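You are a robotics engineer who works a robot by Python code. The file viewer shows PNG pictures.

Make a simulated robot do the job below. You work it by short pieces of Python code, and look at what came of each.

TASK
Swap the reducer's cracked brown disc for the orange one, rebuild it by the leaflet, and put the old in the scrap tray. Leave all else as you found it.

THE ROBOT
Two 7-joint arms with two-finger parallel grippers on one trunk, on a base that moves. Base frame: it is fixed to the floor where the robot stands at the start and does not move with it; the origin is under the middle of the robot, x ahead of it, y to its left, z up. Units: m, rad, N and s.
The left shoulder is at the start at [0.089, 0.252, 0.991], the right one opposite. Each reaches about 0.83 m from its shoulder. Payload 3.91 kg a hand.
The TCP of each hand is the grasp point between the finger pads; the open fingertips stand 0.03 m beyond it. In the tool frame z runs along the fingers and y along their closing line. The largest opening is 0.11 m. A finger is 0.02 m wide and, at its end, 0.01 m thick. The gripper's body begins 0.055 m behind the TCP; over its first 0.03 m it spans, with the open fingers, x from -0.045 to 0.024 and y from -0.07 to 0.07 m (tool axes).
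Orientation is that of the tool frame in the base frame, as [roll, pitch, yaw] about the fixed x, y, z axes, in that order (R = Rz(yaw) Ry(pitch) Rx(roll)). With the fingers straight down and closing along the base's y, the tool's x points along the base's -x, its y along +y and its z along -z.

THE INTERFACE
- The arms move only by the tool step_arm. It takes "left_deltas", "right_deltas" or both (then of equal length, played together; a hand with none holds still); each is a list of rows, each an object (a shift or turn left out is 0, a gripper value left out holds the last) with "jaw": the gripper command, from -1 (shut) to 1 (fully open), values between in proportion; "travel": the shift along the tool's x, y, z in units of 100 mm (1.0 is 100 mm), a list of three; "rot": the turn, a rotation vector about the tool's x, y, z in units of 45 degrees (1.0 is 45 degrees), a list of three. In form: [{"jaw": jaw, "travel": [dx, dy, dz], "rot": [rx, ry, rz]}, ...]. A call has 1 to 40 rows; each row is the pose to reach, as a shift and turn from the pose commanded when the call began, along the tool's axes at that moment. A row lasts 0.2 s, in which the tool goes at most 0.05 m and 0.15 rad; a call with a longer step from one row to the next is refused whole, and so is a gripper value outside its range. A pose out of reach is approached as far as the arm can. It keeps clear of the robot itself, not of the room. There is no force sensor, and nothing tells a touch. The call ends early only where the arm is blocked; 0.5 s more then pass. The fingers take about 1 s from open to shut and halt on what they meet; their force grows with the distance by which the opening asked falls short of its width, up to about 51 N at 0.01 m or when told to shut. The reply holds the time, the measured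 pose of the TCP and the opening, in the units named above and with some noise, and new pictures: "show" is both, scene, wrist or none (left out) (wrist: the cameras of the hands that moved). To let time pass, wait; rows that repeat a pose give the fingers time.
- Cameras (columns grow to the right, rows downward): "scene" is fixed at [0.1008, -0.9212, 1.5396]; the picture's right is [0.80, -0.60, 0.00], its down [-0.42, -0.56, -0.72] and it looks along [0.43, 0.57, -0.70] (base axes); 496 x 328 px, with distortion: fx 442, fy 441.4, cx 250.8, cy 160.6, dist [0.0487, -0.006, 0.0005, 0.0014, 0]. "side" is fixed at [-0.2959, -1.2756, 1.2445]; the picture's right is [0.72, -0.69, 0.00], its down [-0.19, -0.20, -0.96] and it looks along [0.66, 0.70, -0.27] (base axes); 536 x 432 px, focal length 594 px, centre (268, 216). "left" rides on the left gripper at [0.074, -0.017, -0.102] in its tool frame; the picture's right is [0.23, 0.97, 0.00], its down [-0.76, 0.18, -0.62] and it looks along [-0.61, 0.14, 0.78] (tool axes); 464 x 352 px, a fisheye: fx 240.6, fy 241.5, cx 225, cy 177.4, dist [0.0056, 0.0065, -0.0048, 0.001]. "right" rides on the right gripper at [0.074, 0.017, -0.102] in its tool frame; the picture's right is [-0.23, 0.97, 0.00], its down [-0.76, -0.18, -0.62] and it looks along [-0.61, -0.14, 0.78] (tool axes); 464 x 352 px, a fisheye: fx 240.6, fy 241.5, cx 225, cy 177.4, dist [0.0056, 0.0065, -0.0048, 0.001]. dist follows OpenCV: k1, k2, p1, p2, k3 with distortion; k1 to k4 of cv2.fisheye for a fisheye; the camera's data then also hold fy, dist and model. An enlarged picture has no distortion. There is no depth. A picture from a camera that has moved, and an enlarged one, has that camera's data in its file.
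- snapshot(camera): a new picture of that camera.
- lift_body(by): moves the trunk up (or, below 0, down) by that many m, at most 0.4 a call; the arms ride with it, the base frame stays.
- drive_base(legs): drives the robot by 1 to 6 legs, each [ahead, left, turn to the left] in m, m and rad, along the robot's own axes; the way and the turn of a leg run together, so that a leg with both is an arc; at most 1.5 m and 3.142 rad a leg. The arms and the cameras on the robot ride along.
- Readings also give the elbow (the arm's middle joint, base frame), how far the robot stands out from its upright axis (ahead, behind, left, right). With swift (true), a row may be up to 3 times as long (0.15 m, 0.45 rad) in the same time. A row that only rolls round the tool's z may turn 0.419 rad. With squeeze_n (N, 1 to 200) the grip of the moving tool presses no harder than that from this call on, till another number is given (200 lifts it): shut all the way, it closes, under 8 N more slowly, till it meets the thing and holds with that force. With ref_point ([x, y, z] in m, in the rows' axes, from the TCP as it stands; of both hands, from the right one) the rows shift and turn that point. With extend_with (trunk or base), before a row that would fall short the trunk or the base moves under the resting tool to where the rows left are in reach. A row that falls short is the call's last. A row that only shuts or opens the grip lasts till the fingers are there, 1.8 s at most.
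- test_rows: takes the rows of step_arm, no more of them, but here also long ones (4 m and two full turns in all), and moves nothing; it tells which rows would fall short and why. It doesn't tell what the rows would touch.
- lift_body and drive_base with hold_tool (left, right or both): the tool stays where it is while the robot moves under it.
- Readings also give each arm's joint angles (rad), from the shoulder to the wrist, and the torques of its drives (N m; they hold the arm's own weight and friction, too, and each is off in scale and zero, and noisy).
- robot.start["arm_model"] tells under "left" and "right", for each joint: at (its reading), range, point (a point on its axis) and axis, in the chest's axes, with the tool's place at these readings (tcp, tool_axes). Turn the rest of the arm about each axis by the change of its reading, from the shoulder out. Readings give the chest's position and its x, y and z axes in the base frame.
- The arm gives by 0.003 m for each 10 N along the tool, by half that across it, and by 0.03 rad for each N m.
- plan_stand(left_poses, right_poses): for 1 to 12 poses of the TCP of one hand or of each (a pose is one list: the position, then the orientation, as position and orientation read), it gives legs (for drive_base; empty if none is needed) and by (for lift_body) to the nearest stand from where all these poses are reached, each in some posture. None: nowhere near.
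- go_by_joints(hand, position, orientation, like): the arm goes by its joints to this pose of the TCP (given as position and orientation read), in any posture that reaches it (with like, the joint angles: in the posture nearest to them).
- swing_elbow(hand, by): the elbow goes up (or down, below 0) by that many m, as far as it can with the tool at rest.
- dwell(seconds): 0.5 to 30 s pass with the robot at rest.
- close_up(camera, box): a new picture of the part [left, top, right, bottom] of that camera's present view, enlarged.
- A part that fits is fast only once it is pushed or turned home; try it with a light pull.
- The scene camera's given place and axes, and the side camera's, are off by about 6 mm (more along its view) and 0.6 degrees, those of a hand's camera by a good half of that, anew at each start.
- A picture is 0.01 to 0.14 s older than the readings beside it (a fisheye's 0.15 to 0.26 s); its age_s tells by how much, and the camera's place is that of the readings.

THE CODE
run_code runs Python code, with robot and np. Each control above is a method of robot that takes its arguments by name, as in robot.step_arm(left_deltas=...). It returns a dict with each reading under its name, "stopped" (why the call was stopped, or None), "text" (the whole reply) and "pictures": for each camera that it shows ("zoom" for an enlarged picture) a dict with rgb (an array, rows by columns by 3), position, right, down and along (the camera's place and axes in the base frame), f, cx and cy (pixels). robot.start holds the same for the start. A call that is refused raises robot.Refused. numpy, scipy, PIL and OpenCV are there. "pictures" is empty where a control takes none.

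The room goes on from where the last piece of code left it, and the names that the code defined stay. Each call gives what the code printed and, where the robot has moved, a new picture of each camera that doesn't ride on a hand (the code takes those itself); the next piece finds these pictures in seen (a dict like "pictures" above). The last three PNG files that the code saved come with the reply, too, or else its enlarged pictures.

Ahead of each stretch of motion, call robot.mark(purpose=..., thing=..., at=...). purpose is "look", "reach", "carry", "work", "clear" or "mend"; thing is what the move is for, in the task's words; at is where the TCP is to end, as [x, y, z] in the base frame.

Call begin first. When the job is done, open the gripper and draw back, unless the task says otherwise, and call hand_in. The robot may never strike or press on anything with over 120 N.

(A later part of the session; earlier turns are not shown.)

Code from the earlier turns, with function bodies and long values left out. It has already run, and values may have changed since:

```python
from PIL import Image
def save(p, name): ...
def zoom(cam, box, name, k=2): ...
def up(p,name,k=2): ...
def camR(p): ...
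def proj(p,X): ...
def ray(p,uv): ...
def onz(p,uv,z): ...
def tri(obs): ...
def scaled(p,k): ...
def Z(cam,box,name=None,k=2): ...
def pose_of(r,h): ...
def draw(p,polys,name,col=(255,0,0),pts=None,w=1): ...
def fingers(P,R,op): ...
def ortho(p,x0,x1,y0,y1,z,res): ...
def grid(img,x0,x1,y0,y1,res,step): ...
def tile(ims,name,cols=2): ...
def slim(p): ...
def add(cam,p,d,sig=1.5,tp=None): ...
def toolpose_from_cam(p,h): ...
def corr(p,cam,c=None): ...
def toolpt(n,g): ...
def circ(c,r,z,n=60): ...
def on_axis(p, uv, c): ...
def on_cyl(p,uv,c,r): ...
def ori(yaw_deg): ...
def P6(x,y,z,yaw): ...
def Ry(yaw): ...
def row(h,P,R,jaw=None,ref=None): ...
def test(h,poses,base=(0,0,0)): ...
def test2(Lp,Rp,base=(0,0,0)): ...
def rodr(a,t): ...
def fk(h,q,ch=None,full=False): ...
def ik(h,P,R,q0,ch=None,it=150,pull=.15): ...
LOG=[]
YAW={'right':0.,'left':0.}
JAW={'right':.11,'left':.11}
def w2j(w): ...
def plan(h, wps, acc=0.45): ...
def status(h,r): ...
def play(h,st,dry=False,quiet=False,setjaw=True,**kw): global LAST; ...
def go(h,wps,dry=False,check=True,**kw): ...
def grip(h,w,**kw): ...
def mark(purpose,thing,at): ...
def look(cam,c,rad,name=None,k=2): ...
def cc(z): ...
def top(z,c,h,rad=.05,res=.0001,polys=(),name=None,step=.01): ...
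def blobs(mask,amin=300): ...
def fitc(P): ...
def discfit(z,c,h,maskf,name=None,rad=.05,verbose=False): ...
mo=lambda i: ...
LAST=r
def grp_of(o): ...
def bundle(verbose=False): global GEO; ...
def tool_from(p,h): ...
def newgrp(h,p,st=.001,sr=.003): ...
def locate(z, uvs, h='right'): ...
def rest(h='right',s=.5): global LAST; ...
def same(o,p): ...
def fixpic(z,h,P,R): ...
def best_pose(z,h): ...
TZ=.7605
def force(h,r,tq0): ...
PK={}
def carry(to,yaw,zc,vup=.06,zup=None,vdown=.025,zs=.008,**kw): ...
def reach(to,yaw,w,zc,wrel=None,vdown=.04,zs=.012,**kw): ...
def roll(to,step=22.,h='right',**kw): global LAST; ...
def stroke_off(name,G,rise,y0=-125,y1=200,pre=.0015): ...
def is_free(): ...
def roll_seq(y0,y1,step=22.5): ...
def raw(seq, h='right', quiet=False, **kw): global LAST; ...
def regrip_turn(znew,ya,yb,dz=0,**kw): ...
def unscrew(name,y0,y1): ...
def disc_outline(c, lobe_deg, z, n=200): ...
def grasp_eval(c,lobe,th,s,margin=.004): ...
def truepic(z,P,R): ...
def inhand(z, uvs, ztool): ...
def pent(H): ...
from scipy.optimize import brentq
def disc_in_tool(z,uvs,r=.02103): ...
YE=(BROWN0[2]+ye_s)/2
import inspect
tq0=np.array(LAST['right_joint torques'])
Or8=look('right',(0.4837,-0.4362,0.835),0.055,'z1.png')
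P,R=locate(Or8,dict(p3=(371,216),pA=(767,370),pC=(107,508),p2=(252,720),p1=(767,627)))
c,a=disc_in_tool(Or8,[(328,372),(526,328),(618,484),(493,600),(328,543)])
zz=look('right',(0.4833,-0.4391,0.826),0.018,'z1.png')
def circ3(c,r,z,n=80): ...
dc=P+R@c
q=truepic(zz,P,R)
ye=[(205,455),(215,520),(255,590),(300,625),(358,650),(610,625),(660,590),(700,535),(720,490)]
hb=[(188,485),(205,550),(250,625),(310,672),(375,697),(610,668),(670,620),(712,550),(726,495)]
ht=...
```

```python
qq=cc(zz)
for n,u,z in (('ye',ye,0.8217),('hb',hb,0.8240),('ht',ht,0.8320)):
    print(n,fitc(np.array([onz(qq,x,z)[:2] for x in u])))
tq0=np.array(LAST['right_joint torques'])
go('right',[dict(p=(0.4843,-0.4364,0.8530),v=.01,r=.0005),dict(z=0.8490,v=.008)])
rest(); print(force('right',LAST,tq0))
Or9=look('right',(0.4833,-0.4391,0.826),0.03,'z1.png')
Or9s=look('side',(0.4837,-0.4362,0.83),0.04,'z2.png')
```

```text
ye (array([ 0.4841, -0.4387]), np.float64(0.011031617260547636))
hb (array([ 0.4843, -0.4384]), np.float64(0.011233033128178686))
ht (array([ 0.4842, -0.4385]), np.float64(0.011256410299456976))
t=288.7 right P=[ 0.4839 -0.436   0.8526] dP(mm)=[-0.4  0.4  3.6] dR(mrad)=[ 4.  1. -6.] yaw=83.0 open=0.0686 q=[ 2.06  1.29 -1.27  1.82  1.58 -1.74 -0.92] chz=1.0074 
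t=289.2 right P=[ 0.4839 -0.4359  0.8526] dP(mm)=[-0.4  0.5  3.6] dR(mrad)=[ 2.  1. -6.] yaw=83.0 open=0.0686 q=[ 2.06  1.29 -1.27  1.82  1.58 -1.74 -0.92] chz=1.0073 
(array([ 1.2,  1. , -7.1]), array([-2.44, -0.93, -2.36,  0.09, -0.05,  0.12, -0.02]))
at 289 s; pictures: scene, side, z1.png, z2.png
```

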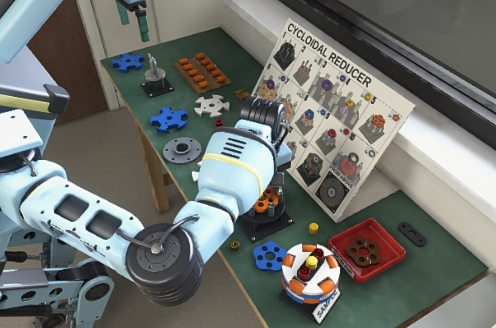

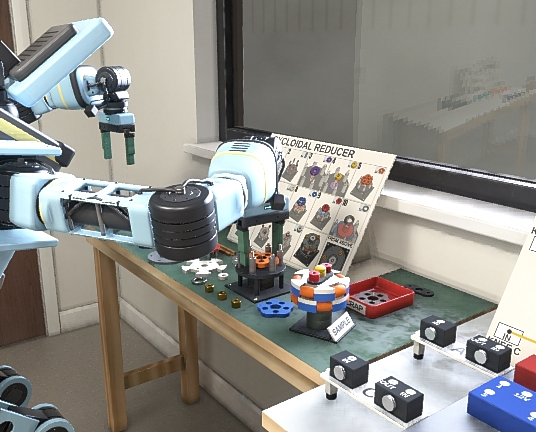

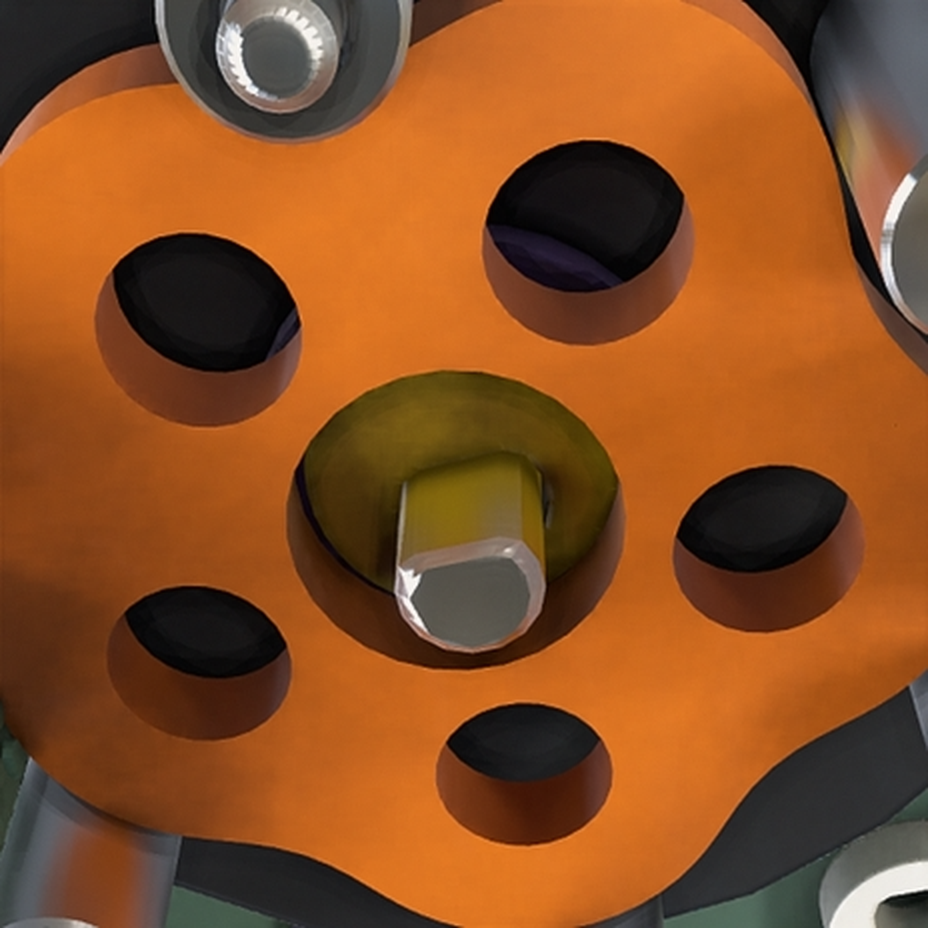

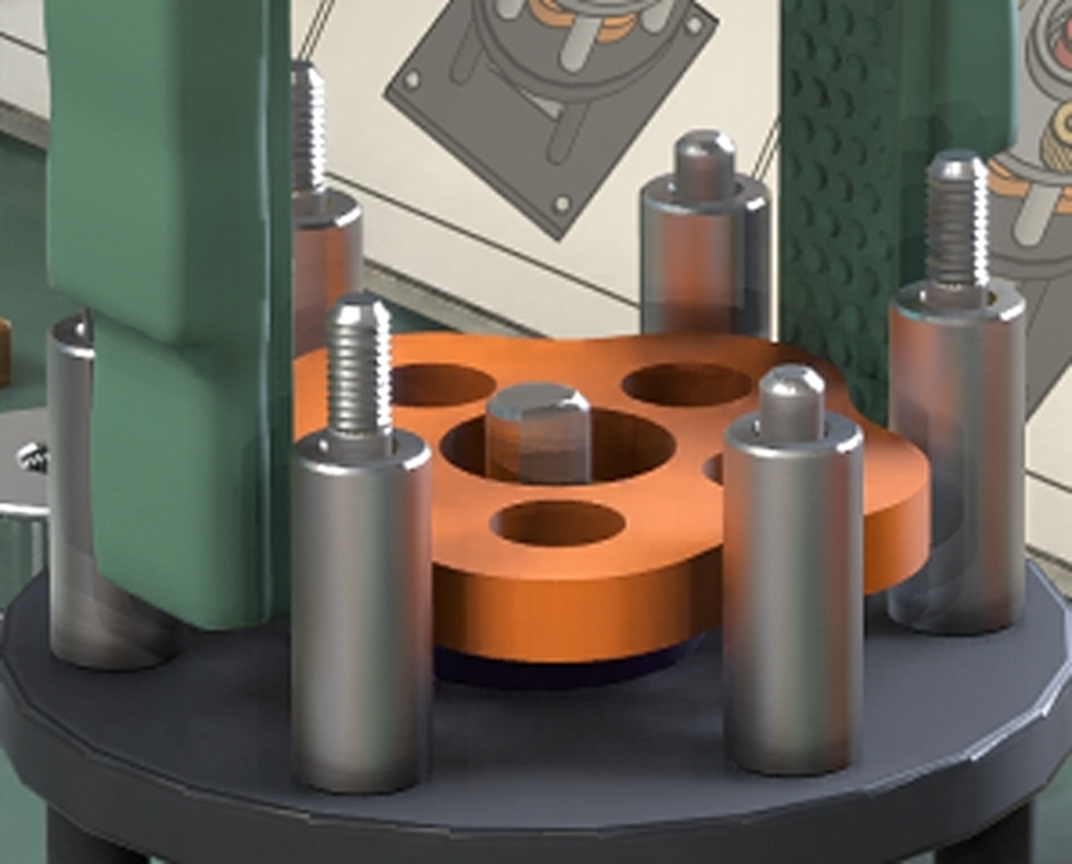

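```python
zz=look('right',(0.4838,-0.4387,0.825),0.015,'z1.png')
qq=cc(zz)
for uv in [(464,464),(564,464),(464,364)]: print(uv,onz(qq,uv,0.8217))
```

```text
(464, 464) [ 0.4842 -0.4376  0.8217]
(564, 464) [ 0.4803 -0.4361  0.8217]
(464, 364) [ 0.4826 -0.4418  0.8217]
at 289 s; pictures: z1.png
```

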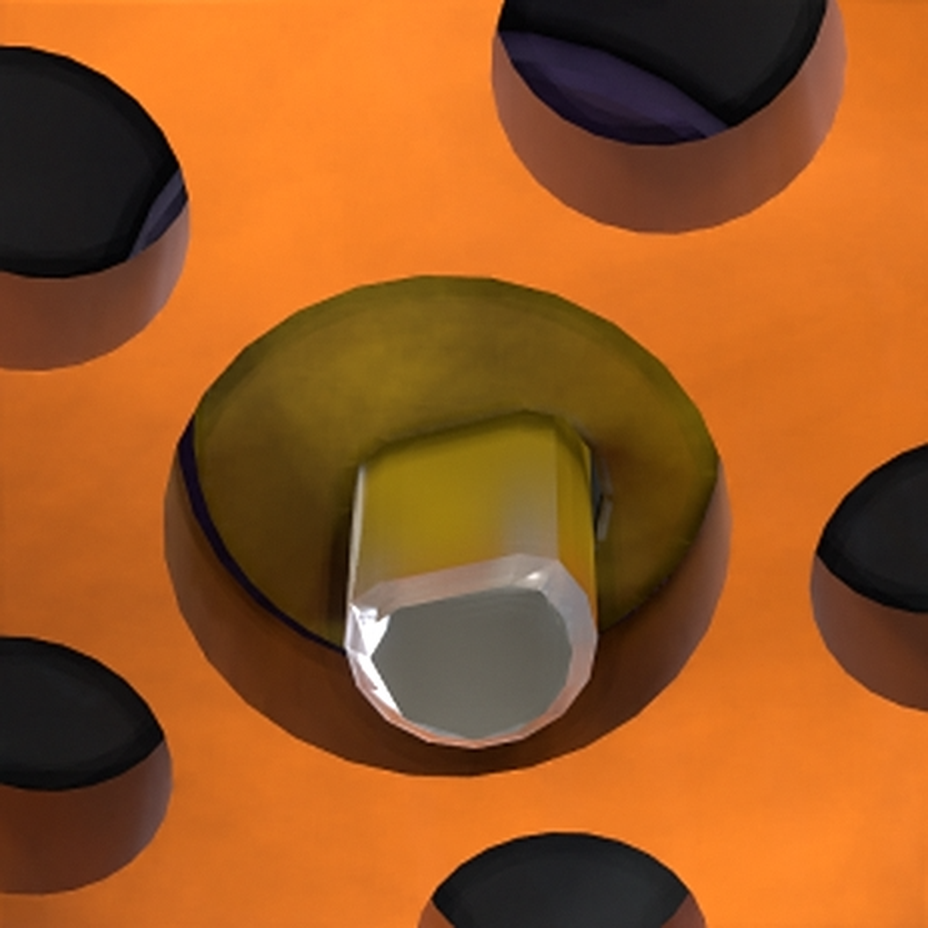

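```python
go('right',[dict(p=(0.4839,-0.4363,0.8523),v=.012,r=.0003),dict(z=0.8490,v=.008)])
rest(); print(force('right',LAST,tq0))
zz=look('right',(0.4838,-0.4387,0.825),0.015,'z1.png')
```

```text
t=290.2 right P=[ 0.4837 -0.4358  0.8525] dP(mm)=[-0.2  0.5  3.5] dR(mrad)=[ 2.  1. -6.] yaw=83.0 open=0.0686 q=[ 2.06  1.29 -1.27  1.82  1.58 -1.74 -0.92] chz=1.0074 
t=290.7 right P=[ 0.4837 -0.4357  0.8524] dP(mm)=[-0.2  0.6  3.4] dR(mrad)=[ 2.  1. -6.] yaw=83.0 open=0.0686 q=[ 2.06  1.29 -1.27  1.82  1.58 -1.74 -0.92] chz=1.0073 
(array([-0.2,  0.4, -6.4]), array([-2.24, -0.26, -2.53,  0.23, -0.01,  0.13, -0.03]))
at 291 s; pictures: scene, side, z1.png
```

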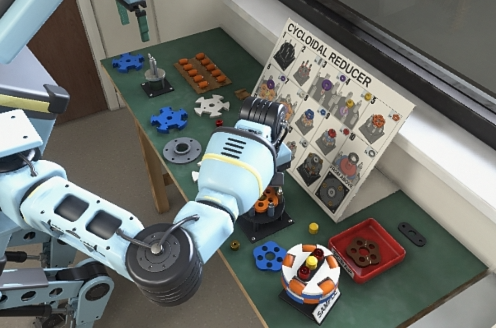

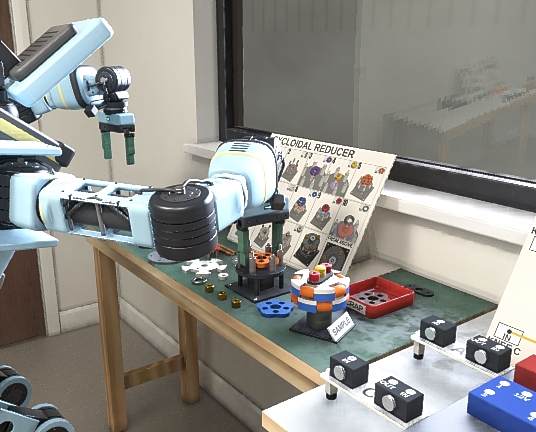

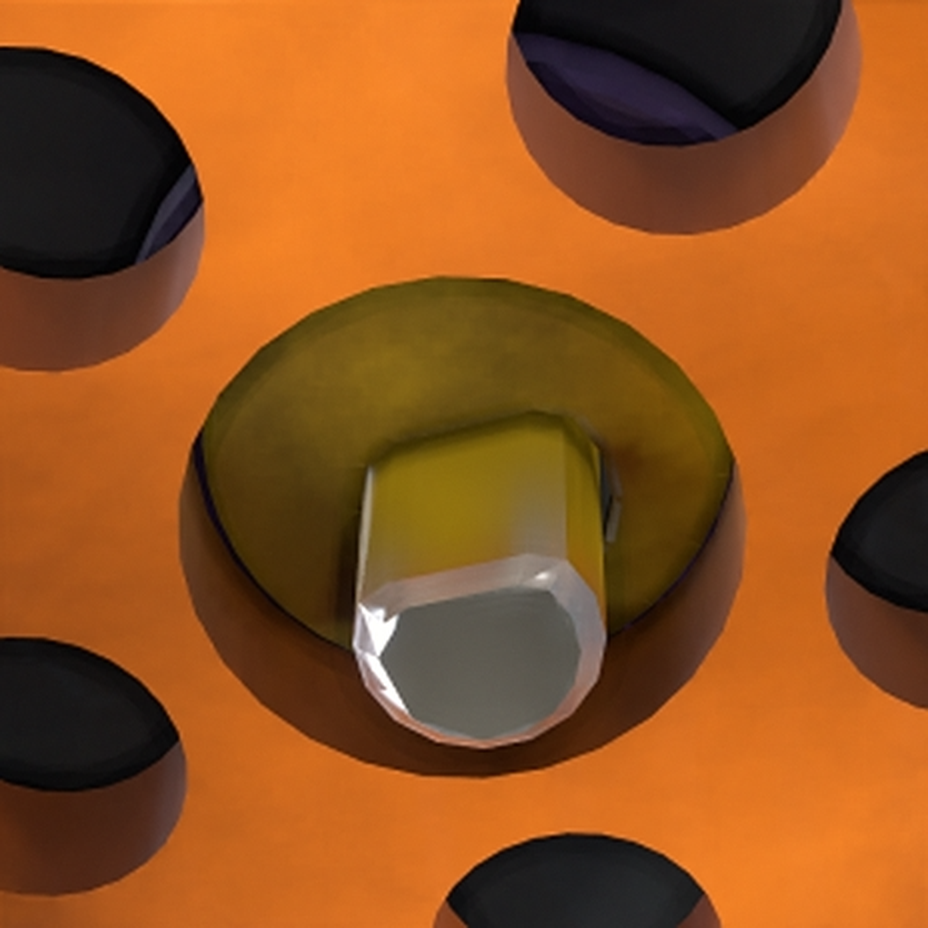

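```python
mark('work','orange disc',(0.4838,-0.4361,0.8444))
def wiggle(c,z,rad,n=6,turns=1,z2=None,ph=0,**kw):
    st=[]; N=int(n*turns)
    for i in range(N):
        t=ph+2*np.pi*i/n; zz_=z if z2 is None else z+(z2-z)*(i+1)/(N+1)
        st.append(np.r_[c[0]+rad*np.cos(t),c[1]+rad*np.sin(t),zz_,YAW['right'],JAW['right']])
    st.append(np.r_[c[0],c[1],z if z2 is None else z2,YAW['right'],JAW['right']])
    return play('right',st,**kw)
wiggle((0.4838,-0.43615),0.8502,0.0005,z2=0.8495,ph=np.radians(100))
rest(); print(force('right',LAST,tq0))
zz=look('right',(0.4838,-0.4387,0.825),0.015,'z1.png')
```

```text
t=292.2 right P=[ 0.4835 -0.4358  0.8524] dP(mm)=[-0.3  0.3  2.9] dR(mrad)=[ 2.  1. -6.] yaw=83.0 open=0.0686 q=[ 2.06  1.29 -1.27  1.83  1.58 -1.74 -0.92] chz=1.0073 
t=292.7 right P=[ 0.4835 -0.4358  0.8524] dP(mm)=[-0.3  0.3  2.9] dR(mrad)=[ 2.  1. -6.] yaw=83.0 open=0.0686 q=[ 2.06  1.29 -1.27  1.83  1.58 -1.74 -0.92] chz=1.0073 
(array([ 0.1, -0.1, -4.7]), array([-1.82, -0.09, -1.55, -0.09,  0.01,  0.02,  0.  ]))
at 293 s; pictures: scene, side, z1.png
```

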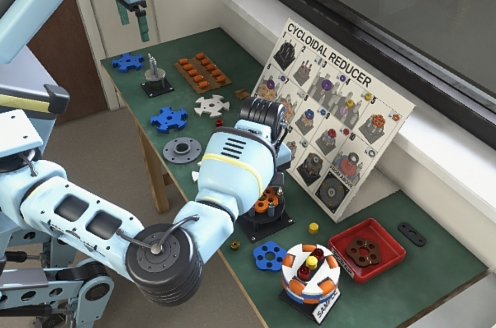

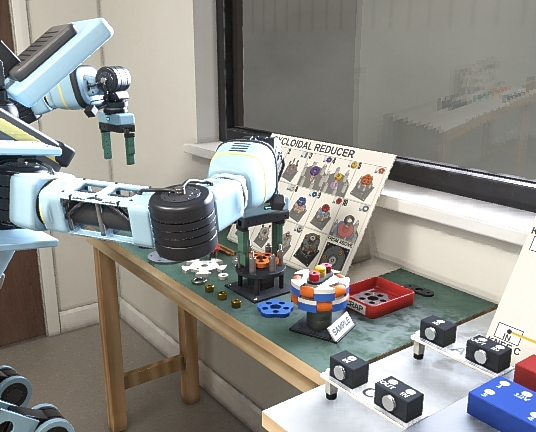

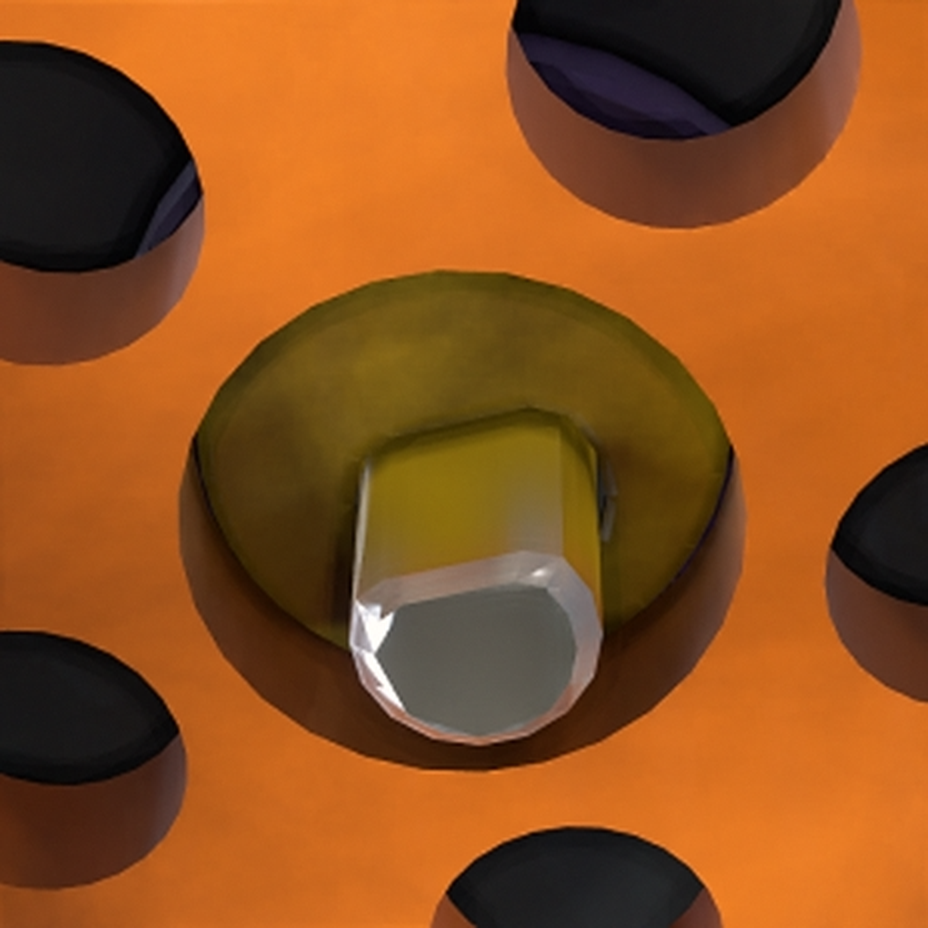

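```python
go('right',[dict(p=(0.4840,-0.43570,0.8512),v=.008,r=.0002),dict(z=0.8495,v=.006)])
rest(); print(force('right',LAST,tq0))
zz=look('right',(0.4838,-0.4387,0.825),0.015,'z1.png')
```

```text
t=293.4 right P=[ 0.4835 -0.4358  0.8524] dP(mm)=[-0.5 -0.1  2.9] dR(mrad)=[ 2.  1. -6.] yaw=83.0 open=0.0686 q=[ 2.06  1.29 -1.27  1.83  1.58 -1.74 -0.92] chz=1.0073 
t=293.9 right P=[ 0.4835 -0.4358  0.8524] dP(mm)=[-0.5 -0.1  2.9] dR(mrad)=[ 2.  1. -6.] yaw=83.0 open=0.0686 q=[ 2.06  1.29 -1.27  1.83  1.58 -1.74 -0.92] chz=1.0073 
(array([-0.4, -0. , -4.7]), array([-1.94,  0.  , -1.6 ,  0.07,  0.03,  0.03, -0.04]))
at 294 s; pictures: scene, side, z1.png
```

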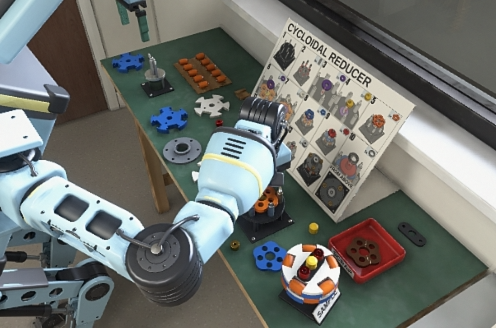

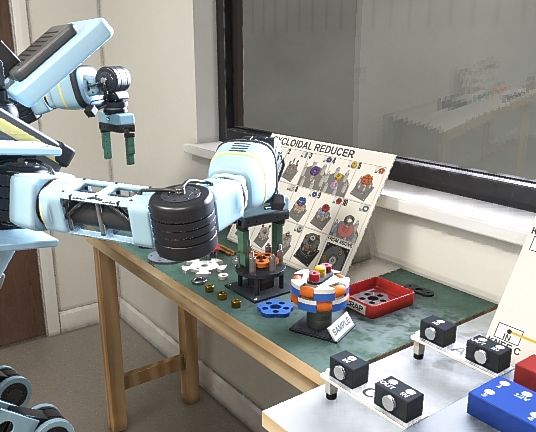

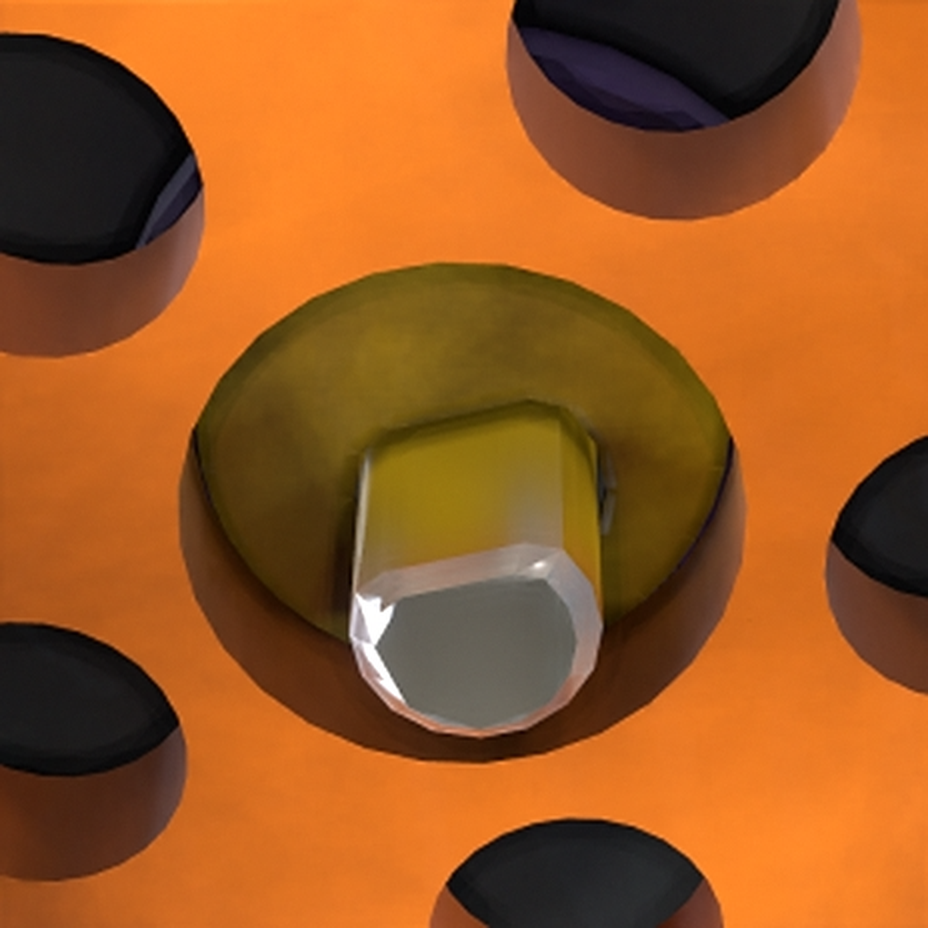

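```python
go('right',[dict(p=(0.4842,-0.43495,0.8502),v=.0015)])
rest(); print(force('right',LAST,tq0))
zz=look('right',(0.4838,-0.4387,0.825),0.015,'z1.png')
```

```text
t=294.8 right P=[ 0.4838 -0.4356  0.8524] dP(mm)=[-0.4 -0.6  2.2] dR(mrad)=[ 0.  3. -5.] yaw=83.0 open=0.0686 q=[ 2.06  1.29 -1.27  1.82  1.58 -1.75 -0.91] chz=1.0073 
t=295.3 right P=[ 0.4843 -0.436   0.8514] dP(mm)=[ 0.1 -1.   1.2] dR(mrad)=[-1.  1. -5.] yaw=83.0 open=0.0686 q=[ 2.06  1.29 -1.27  1.83  1.58 -1.75 -0.91] chz=1.0073 
(array([-0.4,  2.2, -5.1]), array([-2.1 , -0.87, -1.67,  0.52,  0.61,  0.34, -0.03]))
at 295 s; pictures: scene, side, z1.png
```

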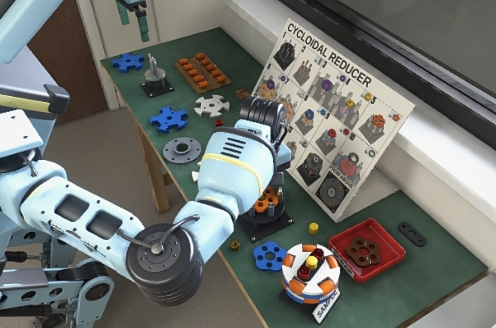

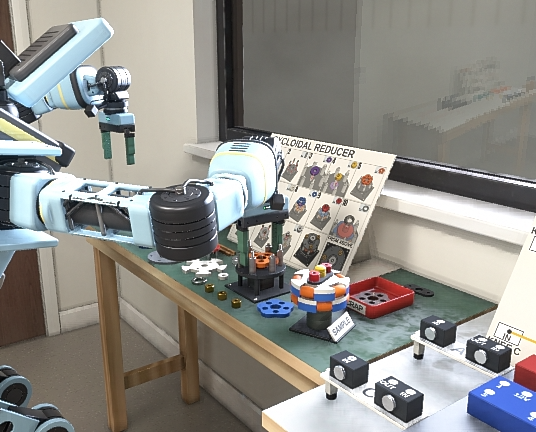

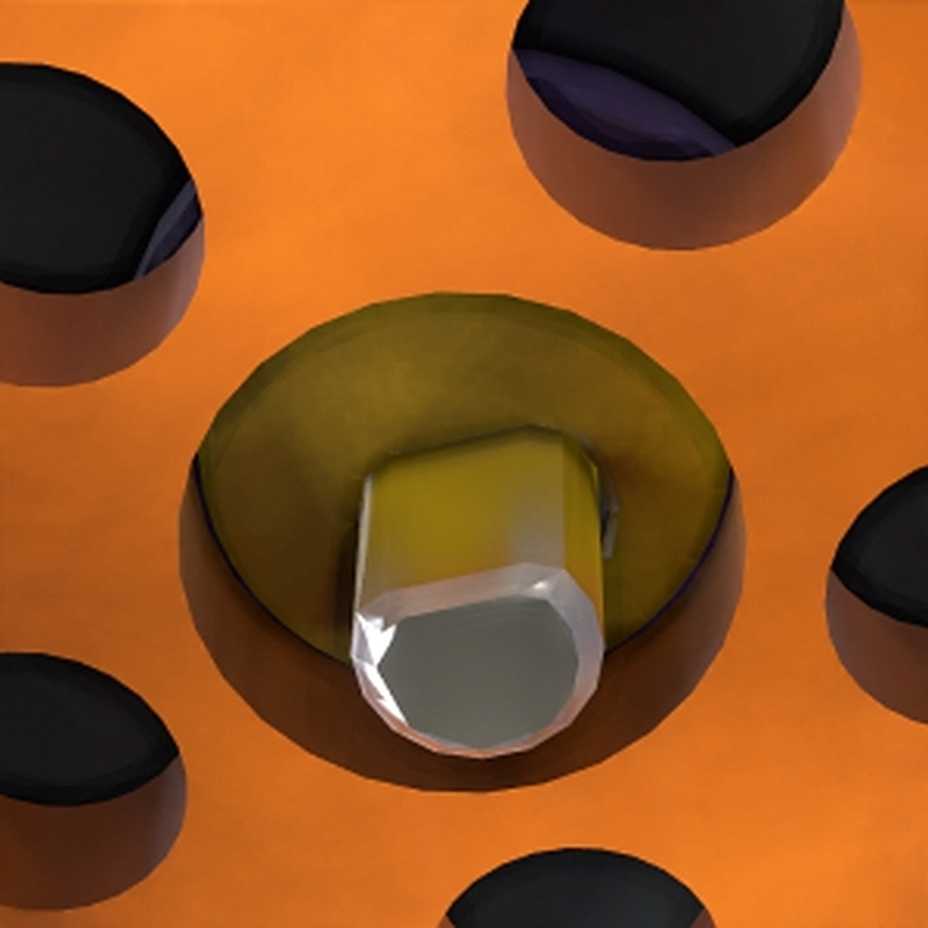

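```python
go('right',[dict(p=(0.4841,-0.4356,0.8480),v=.008,r=.0005),dict(z=0.8432,v=.012)])
rest(); print(force('right',LAST,tq0))
zz=look('right',(0.4838,-0.4387,0.825),0.045,'z1.png')
zs=look('side',(0.4837,-0.4362,0.83),0.04,'z2.png')
```

```text
t=296.4 right P=[ 0.4848 -0.4363  0.8445] dP(mm)=[ 0.7 -0.7  1.3] dR(mrad)=[-2. -4.  2.] yaw=83.0 open=0.0686 q=[ 2.05  1.29 -1.27  1.83  1.57 -1.73 -0.92] chz=1.0081 
t=296.9 right P=[ 0.4849 -0.4363  0.8445] dP(mm)=[ 0.8 -0.7  1.3] dR(mrad)=[ 0. -5.  2.] yaw=83.0 open=0.0686 q=[ 2.05  1.29 -1.27  1.83  1.57 -1.73 -0.92] chz=1.008 
(array([ 1.2,  1.3, -6.1]), array([-2.12, -0.95, -1.95,  0.19,  0.06,  0.29, -0.03]))
at 297 s; pictures: scene, side, z1.png, z2.png
```

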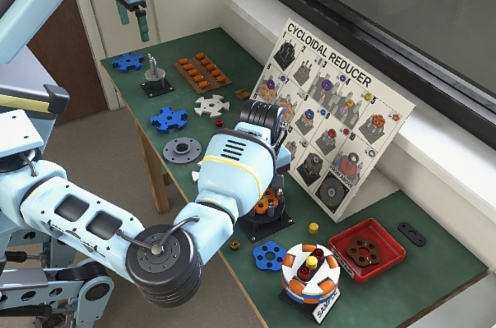

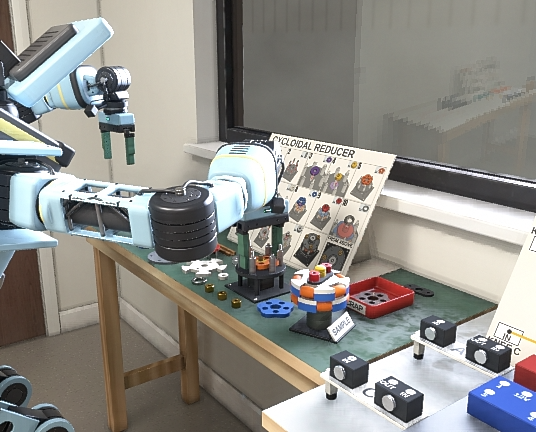

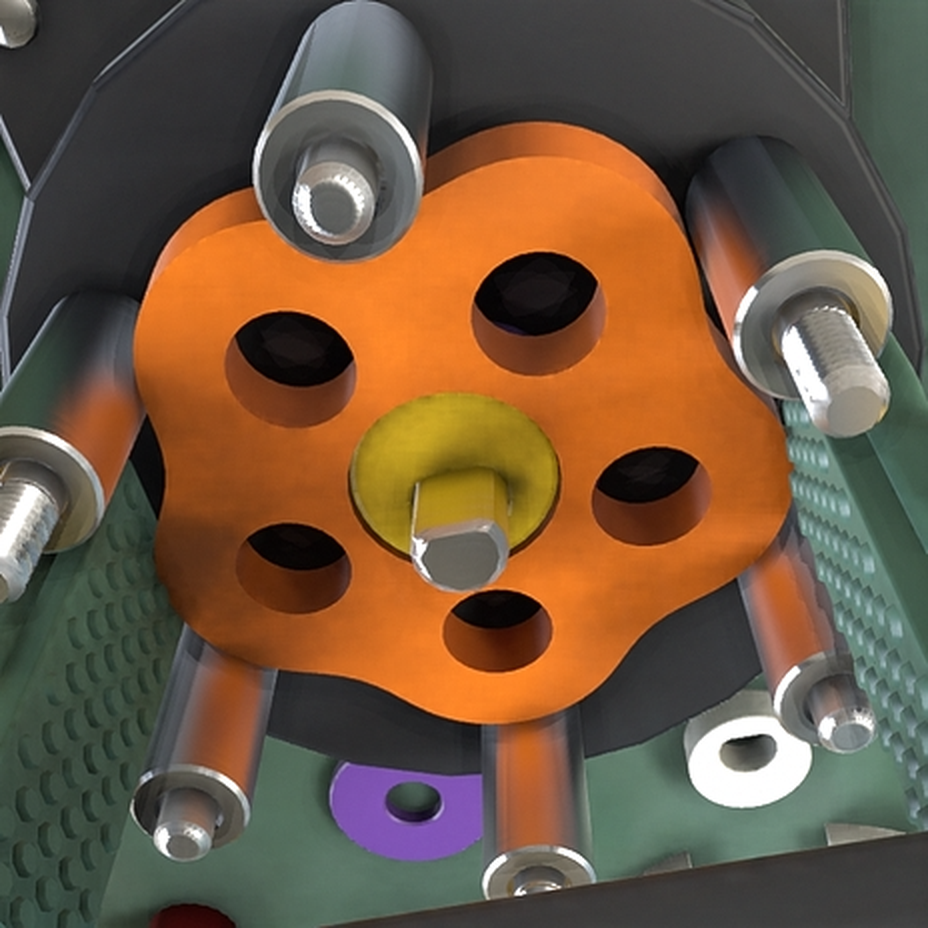

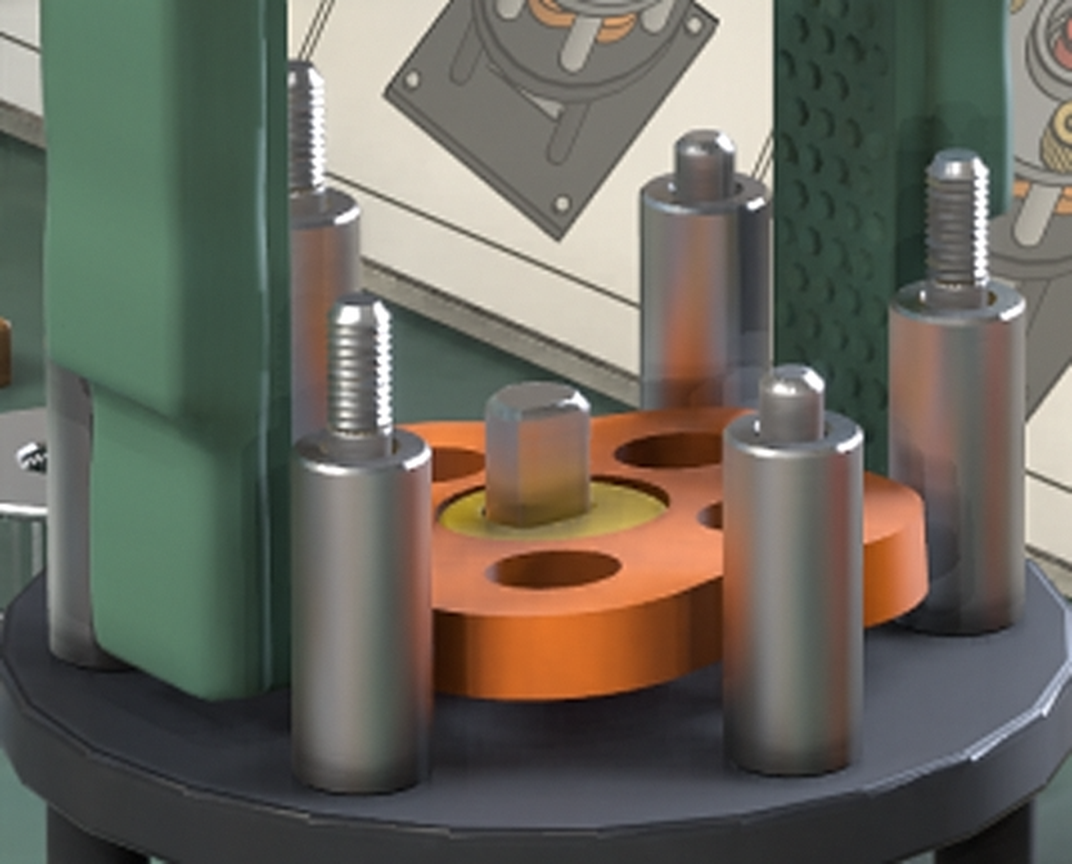

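```python
mark('clear','orange disc',(0.484,-0.4362,0.8445))
play('right',[np.r_[0.4840,-0.4362,0.8440,YAW['right'],0.0],np.r_[0.4840,-0.4362,0.8440,YAW['right'],0.078]])
rest(); print(force('right',LAST,tq0))
zz=look('right',(0.4838,-0.4387,0.825),0.045,'z1.png')
zs=look('side',(0.4837,-0.4362,0.83),0.04,'z2.png')
```

```text
t=297.5 right P=[ 0.4845 -0.4374  0.8424] dP(mm)=[ 0.5 -1.2 -1.6] dR(mrad)=[ 1. -2.  3.] yaw=83.0 open=0.0779 q=[ 2.04  1.29 -1.27  1.83  1.57 -1.72 -0.92] chz=1.0075 
t=298.0 right P=[ 0.4843 -0.4375  0.8427] dP(mm)=[ 0.3 -1.3 -1.3] dR(mrad)=[-0. -3.  0.] yaw=83.0 open=0.0779 q=[ 2.04  1.29 -1.27  1.83  1.57 -1.72 -0.92] chz=1.0076 
(array([-0.1, -0.4, -0.3]), array([-0.25,  0.22,  0.05, -0.09,  0.  ,  0.03, -0.01]))
at 298 s; pictures: scene, side, z1.png, z2.png
```

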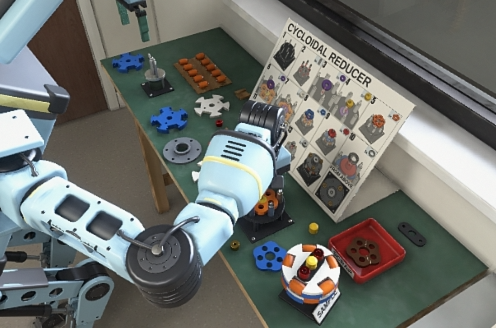

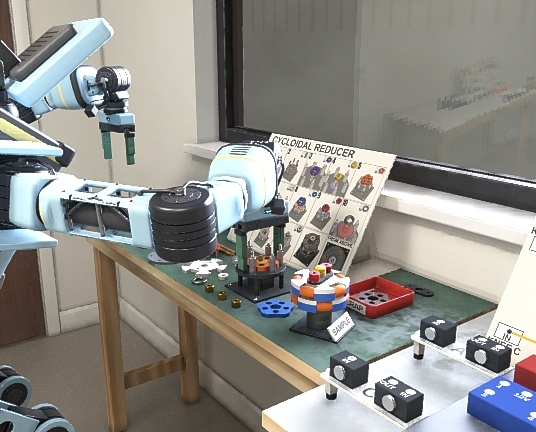

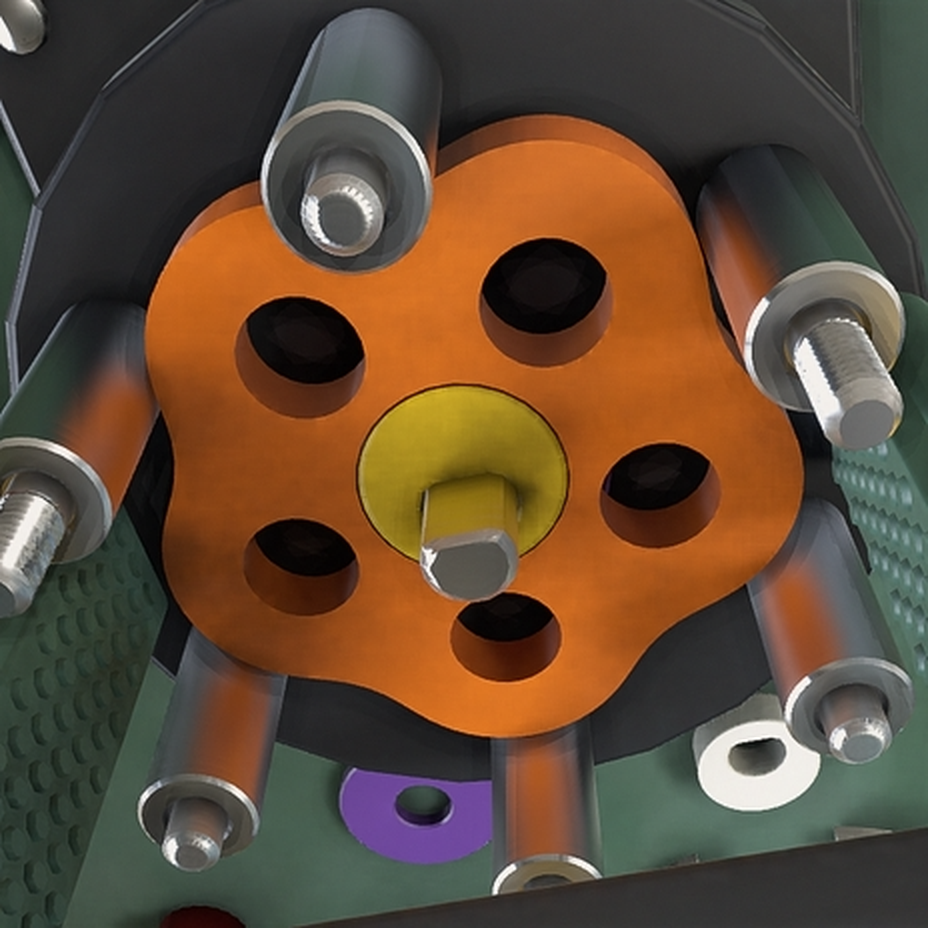

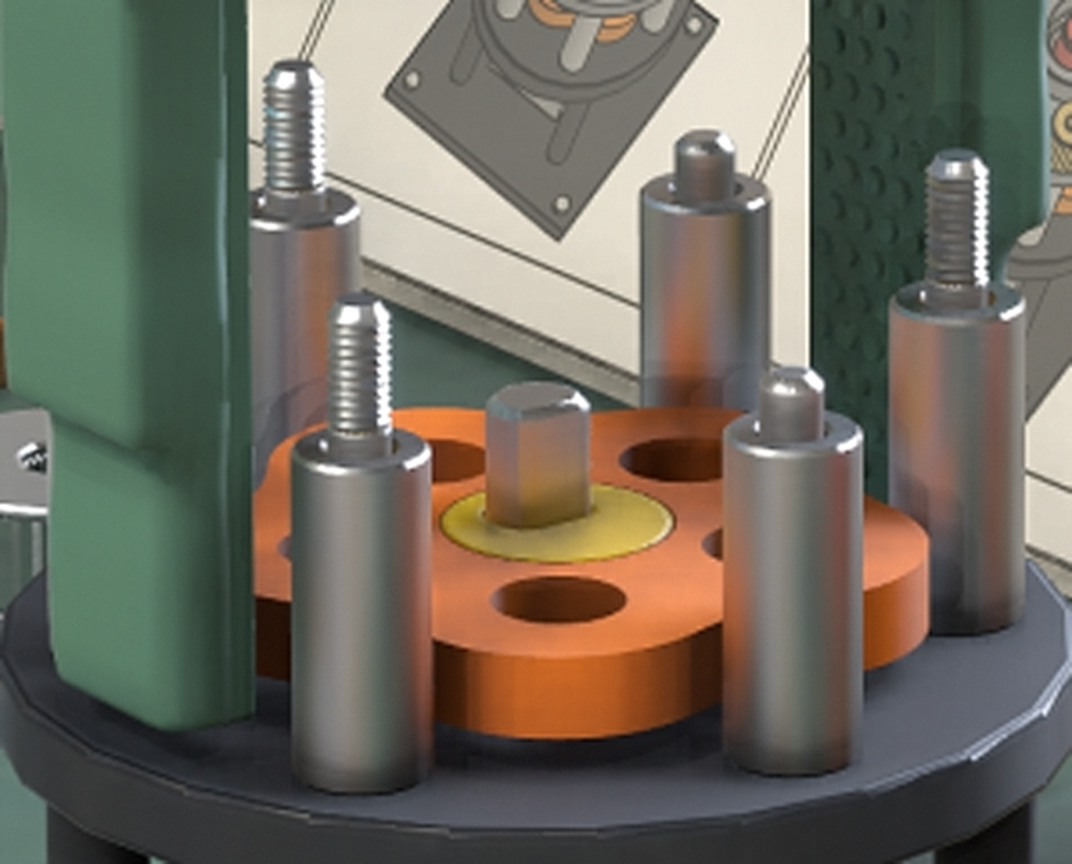

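```python
OrF=zz
P,R=locate(zz,dict(p3=(343,213),pA=(865,421),p2=(190,850),p1=(862,743)))
q=corr(truepic(zz,P,R),'right')
H=np.array([onz(q,u,0.8217)[:2] for u in [(300,356),(546,302),(660,495),(505,636),(301,566)]])
print(pent(H)); ORANGE0=H
print('ye',onz(q,(463,476),0.8217))
print('spacer',onz(q,(423,803),TZ+0.004),'ecc',onz(q,(757,755),TZ+0.008),onz(q,(759,769),TZ+0.008))
for k in ['spacer','ecc','blue','carrier','bearing','cover']: print(k,{a:b for a,b in PK[k].items() if a!='pic'},'pic' in PK[k])
print(PK.keys())
```

```text
locate: P [ 0.484  -0.4356  0.8437] rot [ 2.1 -5.2  5.4] rms px 0.78 cmd [ 0.484  -0.4362  0.844 ]
(array([ 0.4838, -0.4388]), np.float64(0.021139702235169203), np.float64(11.241152405918815))
ye [ 0.4836 -0.4392  0.8217]
spacer [ 0.5275 -0.3455  0.7645] ecc [ 0.4649 -0.34    0.7685] [ 0.4653 -0.3365  0.7685]
spacer {'g': array([ 0.4837, -0.4362,  0.852 ]), 'yaw': -97, 'p': array([ 0.528 , -0.345 ,  0.7907]), 'pyaw': -97} True
ecc {'g': array([ 0.4841, -0.4335,  0.8565]), 'yaw': -97, 'p': array([ 0.465, -0.338,  0.791]), 'pyaw': -97} True
blue {'g': array([ 0.4835, -0.4362,  0.8565]), 'yaw': -97, 'p': array([ 0.432 , -0.536 ,  0.7907]), 'pyaw': -97} True
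carrier {'g': array([ 0.4837, -0.4362,  0.8725]), 'yaw': 23, 'p': array([ 0.532 , -0.202 ,  0.8172]), 'pyaw': 23} True
bearing {'g': array([ 0.4837, -0.4362,  0.8715]), 'yaw': 23, 'p': array([ 0.412 , -0.32  ,  0.7916]), 'pyaw': 23} True
cover {'g': array([ 0.4837, -0.4362,  0.8795]), 'yaw': 23, 'p': array([ 0.454 , -0.145 ,  0.7978]), 'pyaw': 23} True
dict_keys(['pulley', 'B', 'A', 'C', 'cover', 'bearing', 'carrier', 'blue', 'ecc', 'spacer'])
at 298 s; pictures: none, as the robot has not moved
```

```python
mark('clear','orange disc',(0.484,-0.4362,0.90))
st=plan('right',[dict(z=0.862,v=.06,r=.002),dict(z=0.905,v=.15,r=.012),dict(p=(0.528,-0.345,0.905),yaw=-97,w=0.042,r=.02),dict(z=0.803,v=.14,r=.002),dict(z=0.7907,v=.04)])
print(len(st)); play('right',st,dry=True)
mark('reach','purple spacer',(0.528,-0.345,0.7907))
play('right',st)
rest()
Sp5=look('right',(0.528,-0.345,0.765),0.04,'z1.png')
zs=look('side',(0.4837,-0.4362,0.83),0.05,'z2.png')
```

```text
32
dry 32 every row is in reach
t=304.7 right P=[ 0.5286 -0.3434  0.7911] dP(mm)=[0.6 1.6 0.4] dR(mrad)=[-2. -0. -1.] yaw=-97.0 open=0.0416 q=[ 1.99  1.04 -1.35  1.78  1.48 -1.63  2.41] chz=1.0106 
t=305.2 right P=[ 0.5285 -0.3434  0.7916] dP(mm)=[0.5 1.6 0.9] dR(mrad)=[-0. -3. -1.] yaw=-97.0 open=0.0416 q=[ 1.99  1.04 -1.35  1.78  1.48 -1.63  2.41] chz=1.0107
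at 305 s; pictures: scene, side, z1.png, z2.png
```

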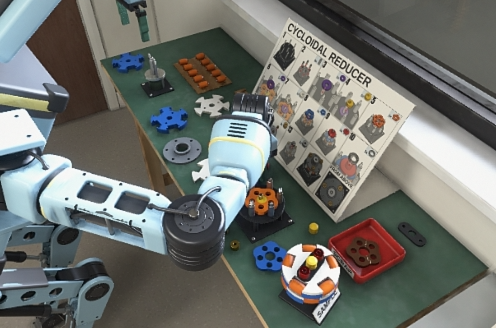

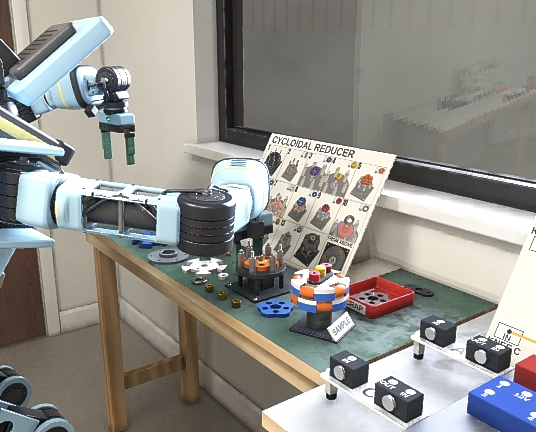

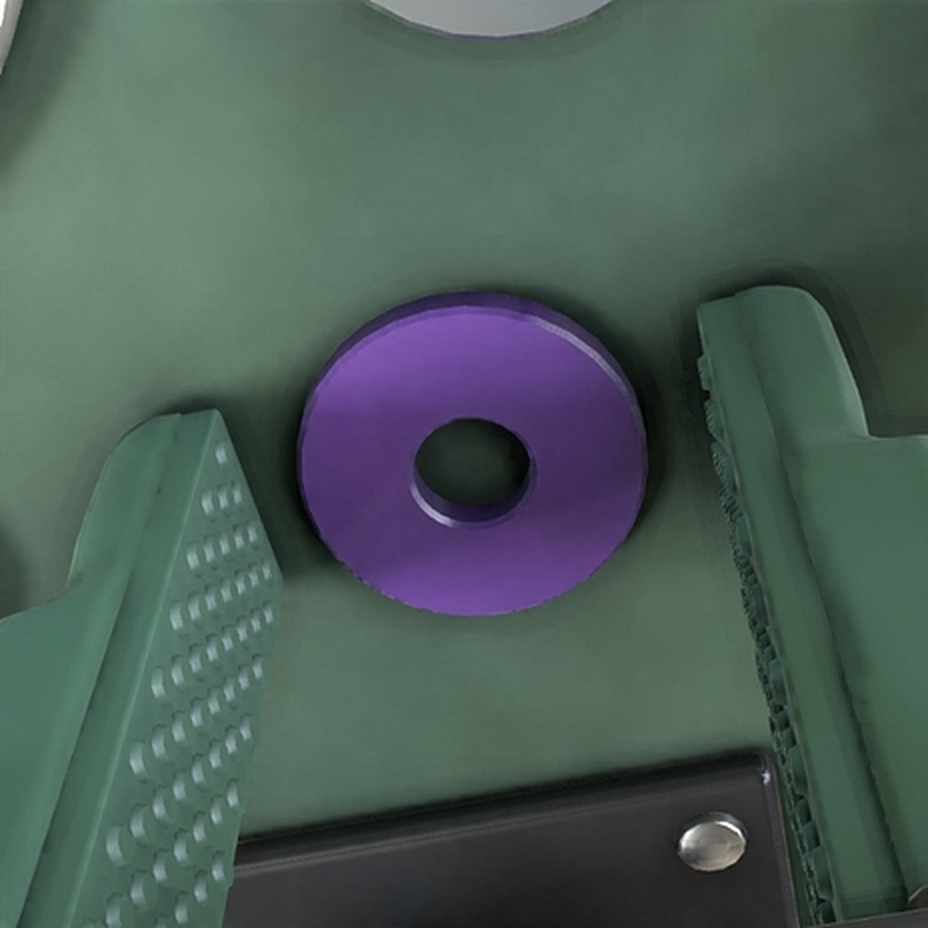

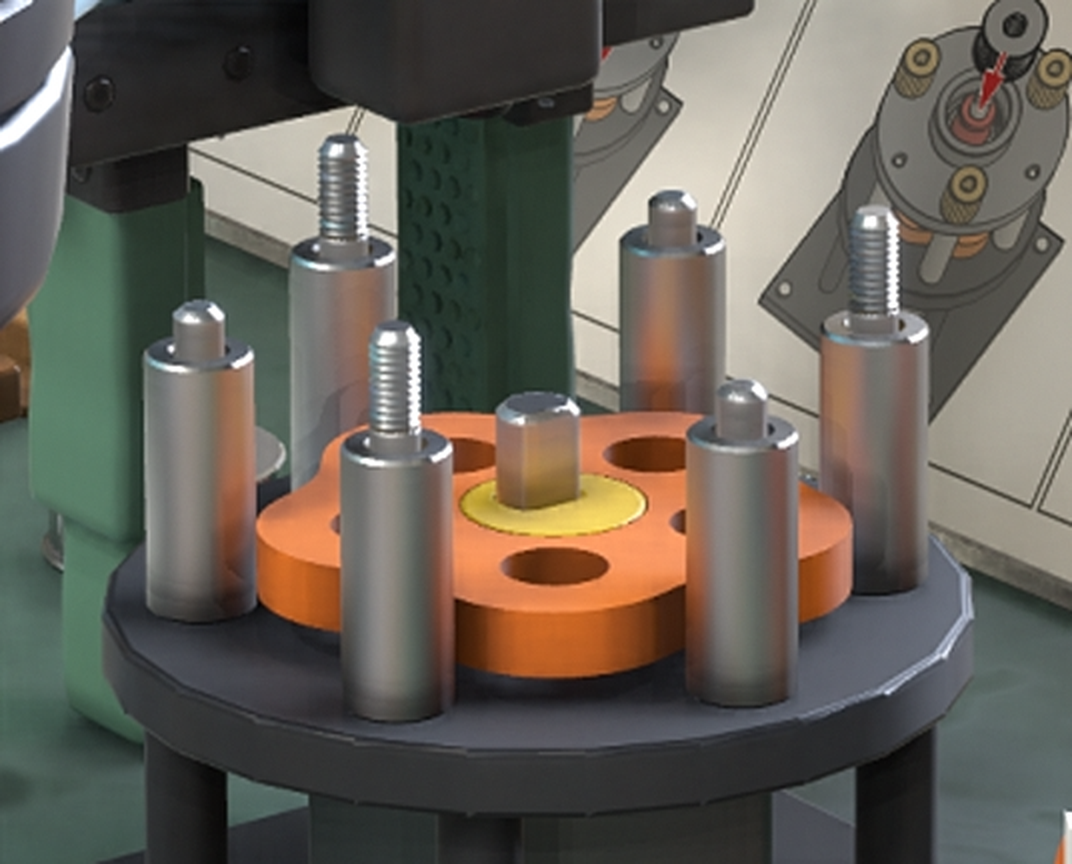

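```python
def circ_in_tool(pic,uvs,r,lo=0.0,hi=0.12):
    zt=brentq(lambda t:fitc(inhand(pic,uvs,t))[1]-r,lo,hi); return np.r_[fitc(inhand(pic,uvs,zt))[0],zt]
rim=[(298,462),(315,530),(380,592),(473,616),(560,595),(625,535),(649,465)]
for zt in (0.0262,0.027): print(zt,fitc(inhand(Sp5,rim,zt)),inhand(Sp5,[(473,471)],zt))
print([ (l.get('time'),l.get('right_opening')) for l in LOG if l.get('right_opening') and 0.028<l['right_opening']<0.033][-6:])
im=PK['spacer']['pic']['rgb']; Image.fromarray(im).save('z1.png')
```

```text
0.0262 (array([ 0.0005, -0.0004]), np.float64(0.0157390975866333)) [[ 0.0005 -0.0003]]
0.027 (array([ 0.    , -0.0005]), np.float64(0.01584000052108327)) [[ 0.0001 -0.0005]]
[(None, 0.031), (None, 0.031), (None, 0.031), (None, 0.0311), (None, 0.0311), (None, 0.0311)]
at 305 s; pictures: z1.png
```

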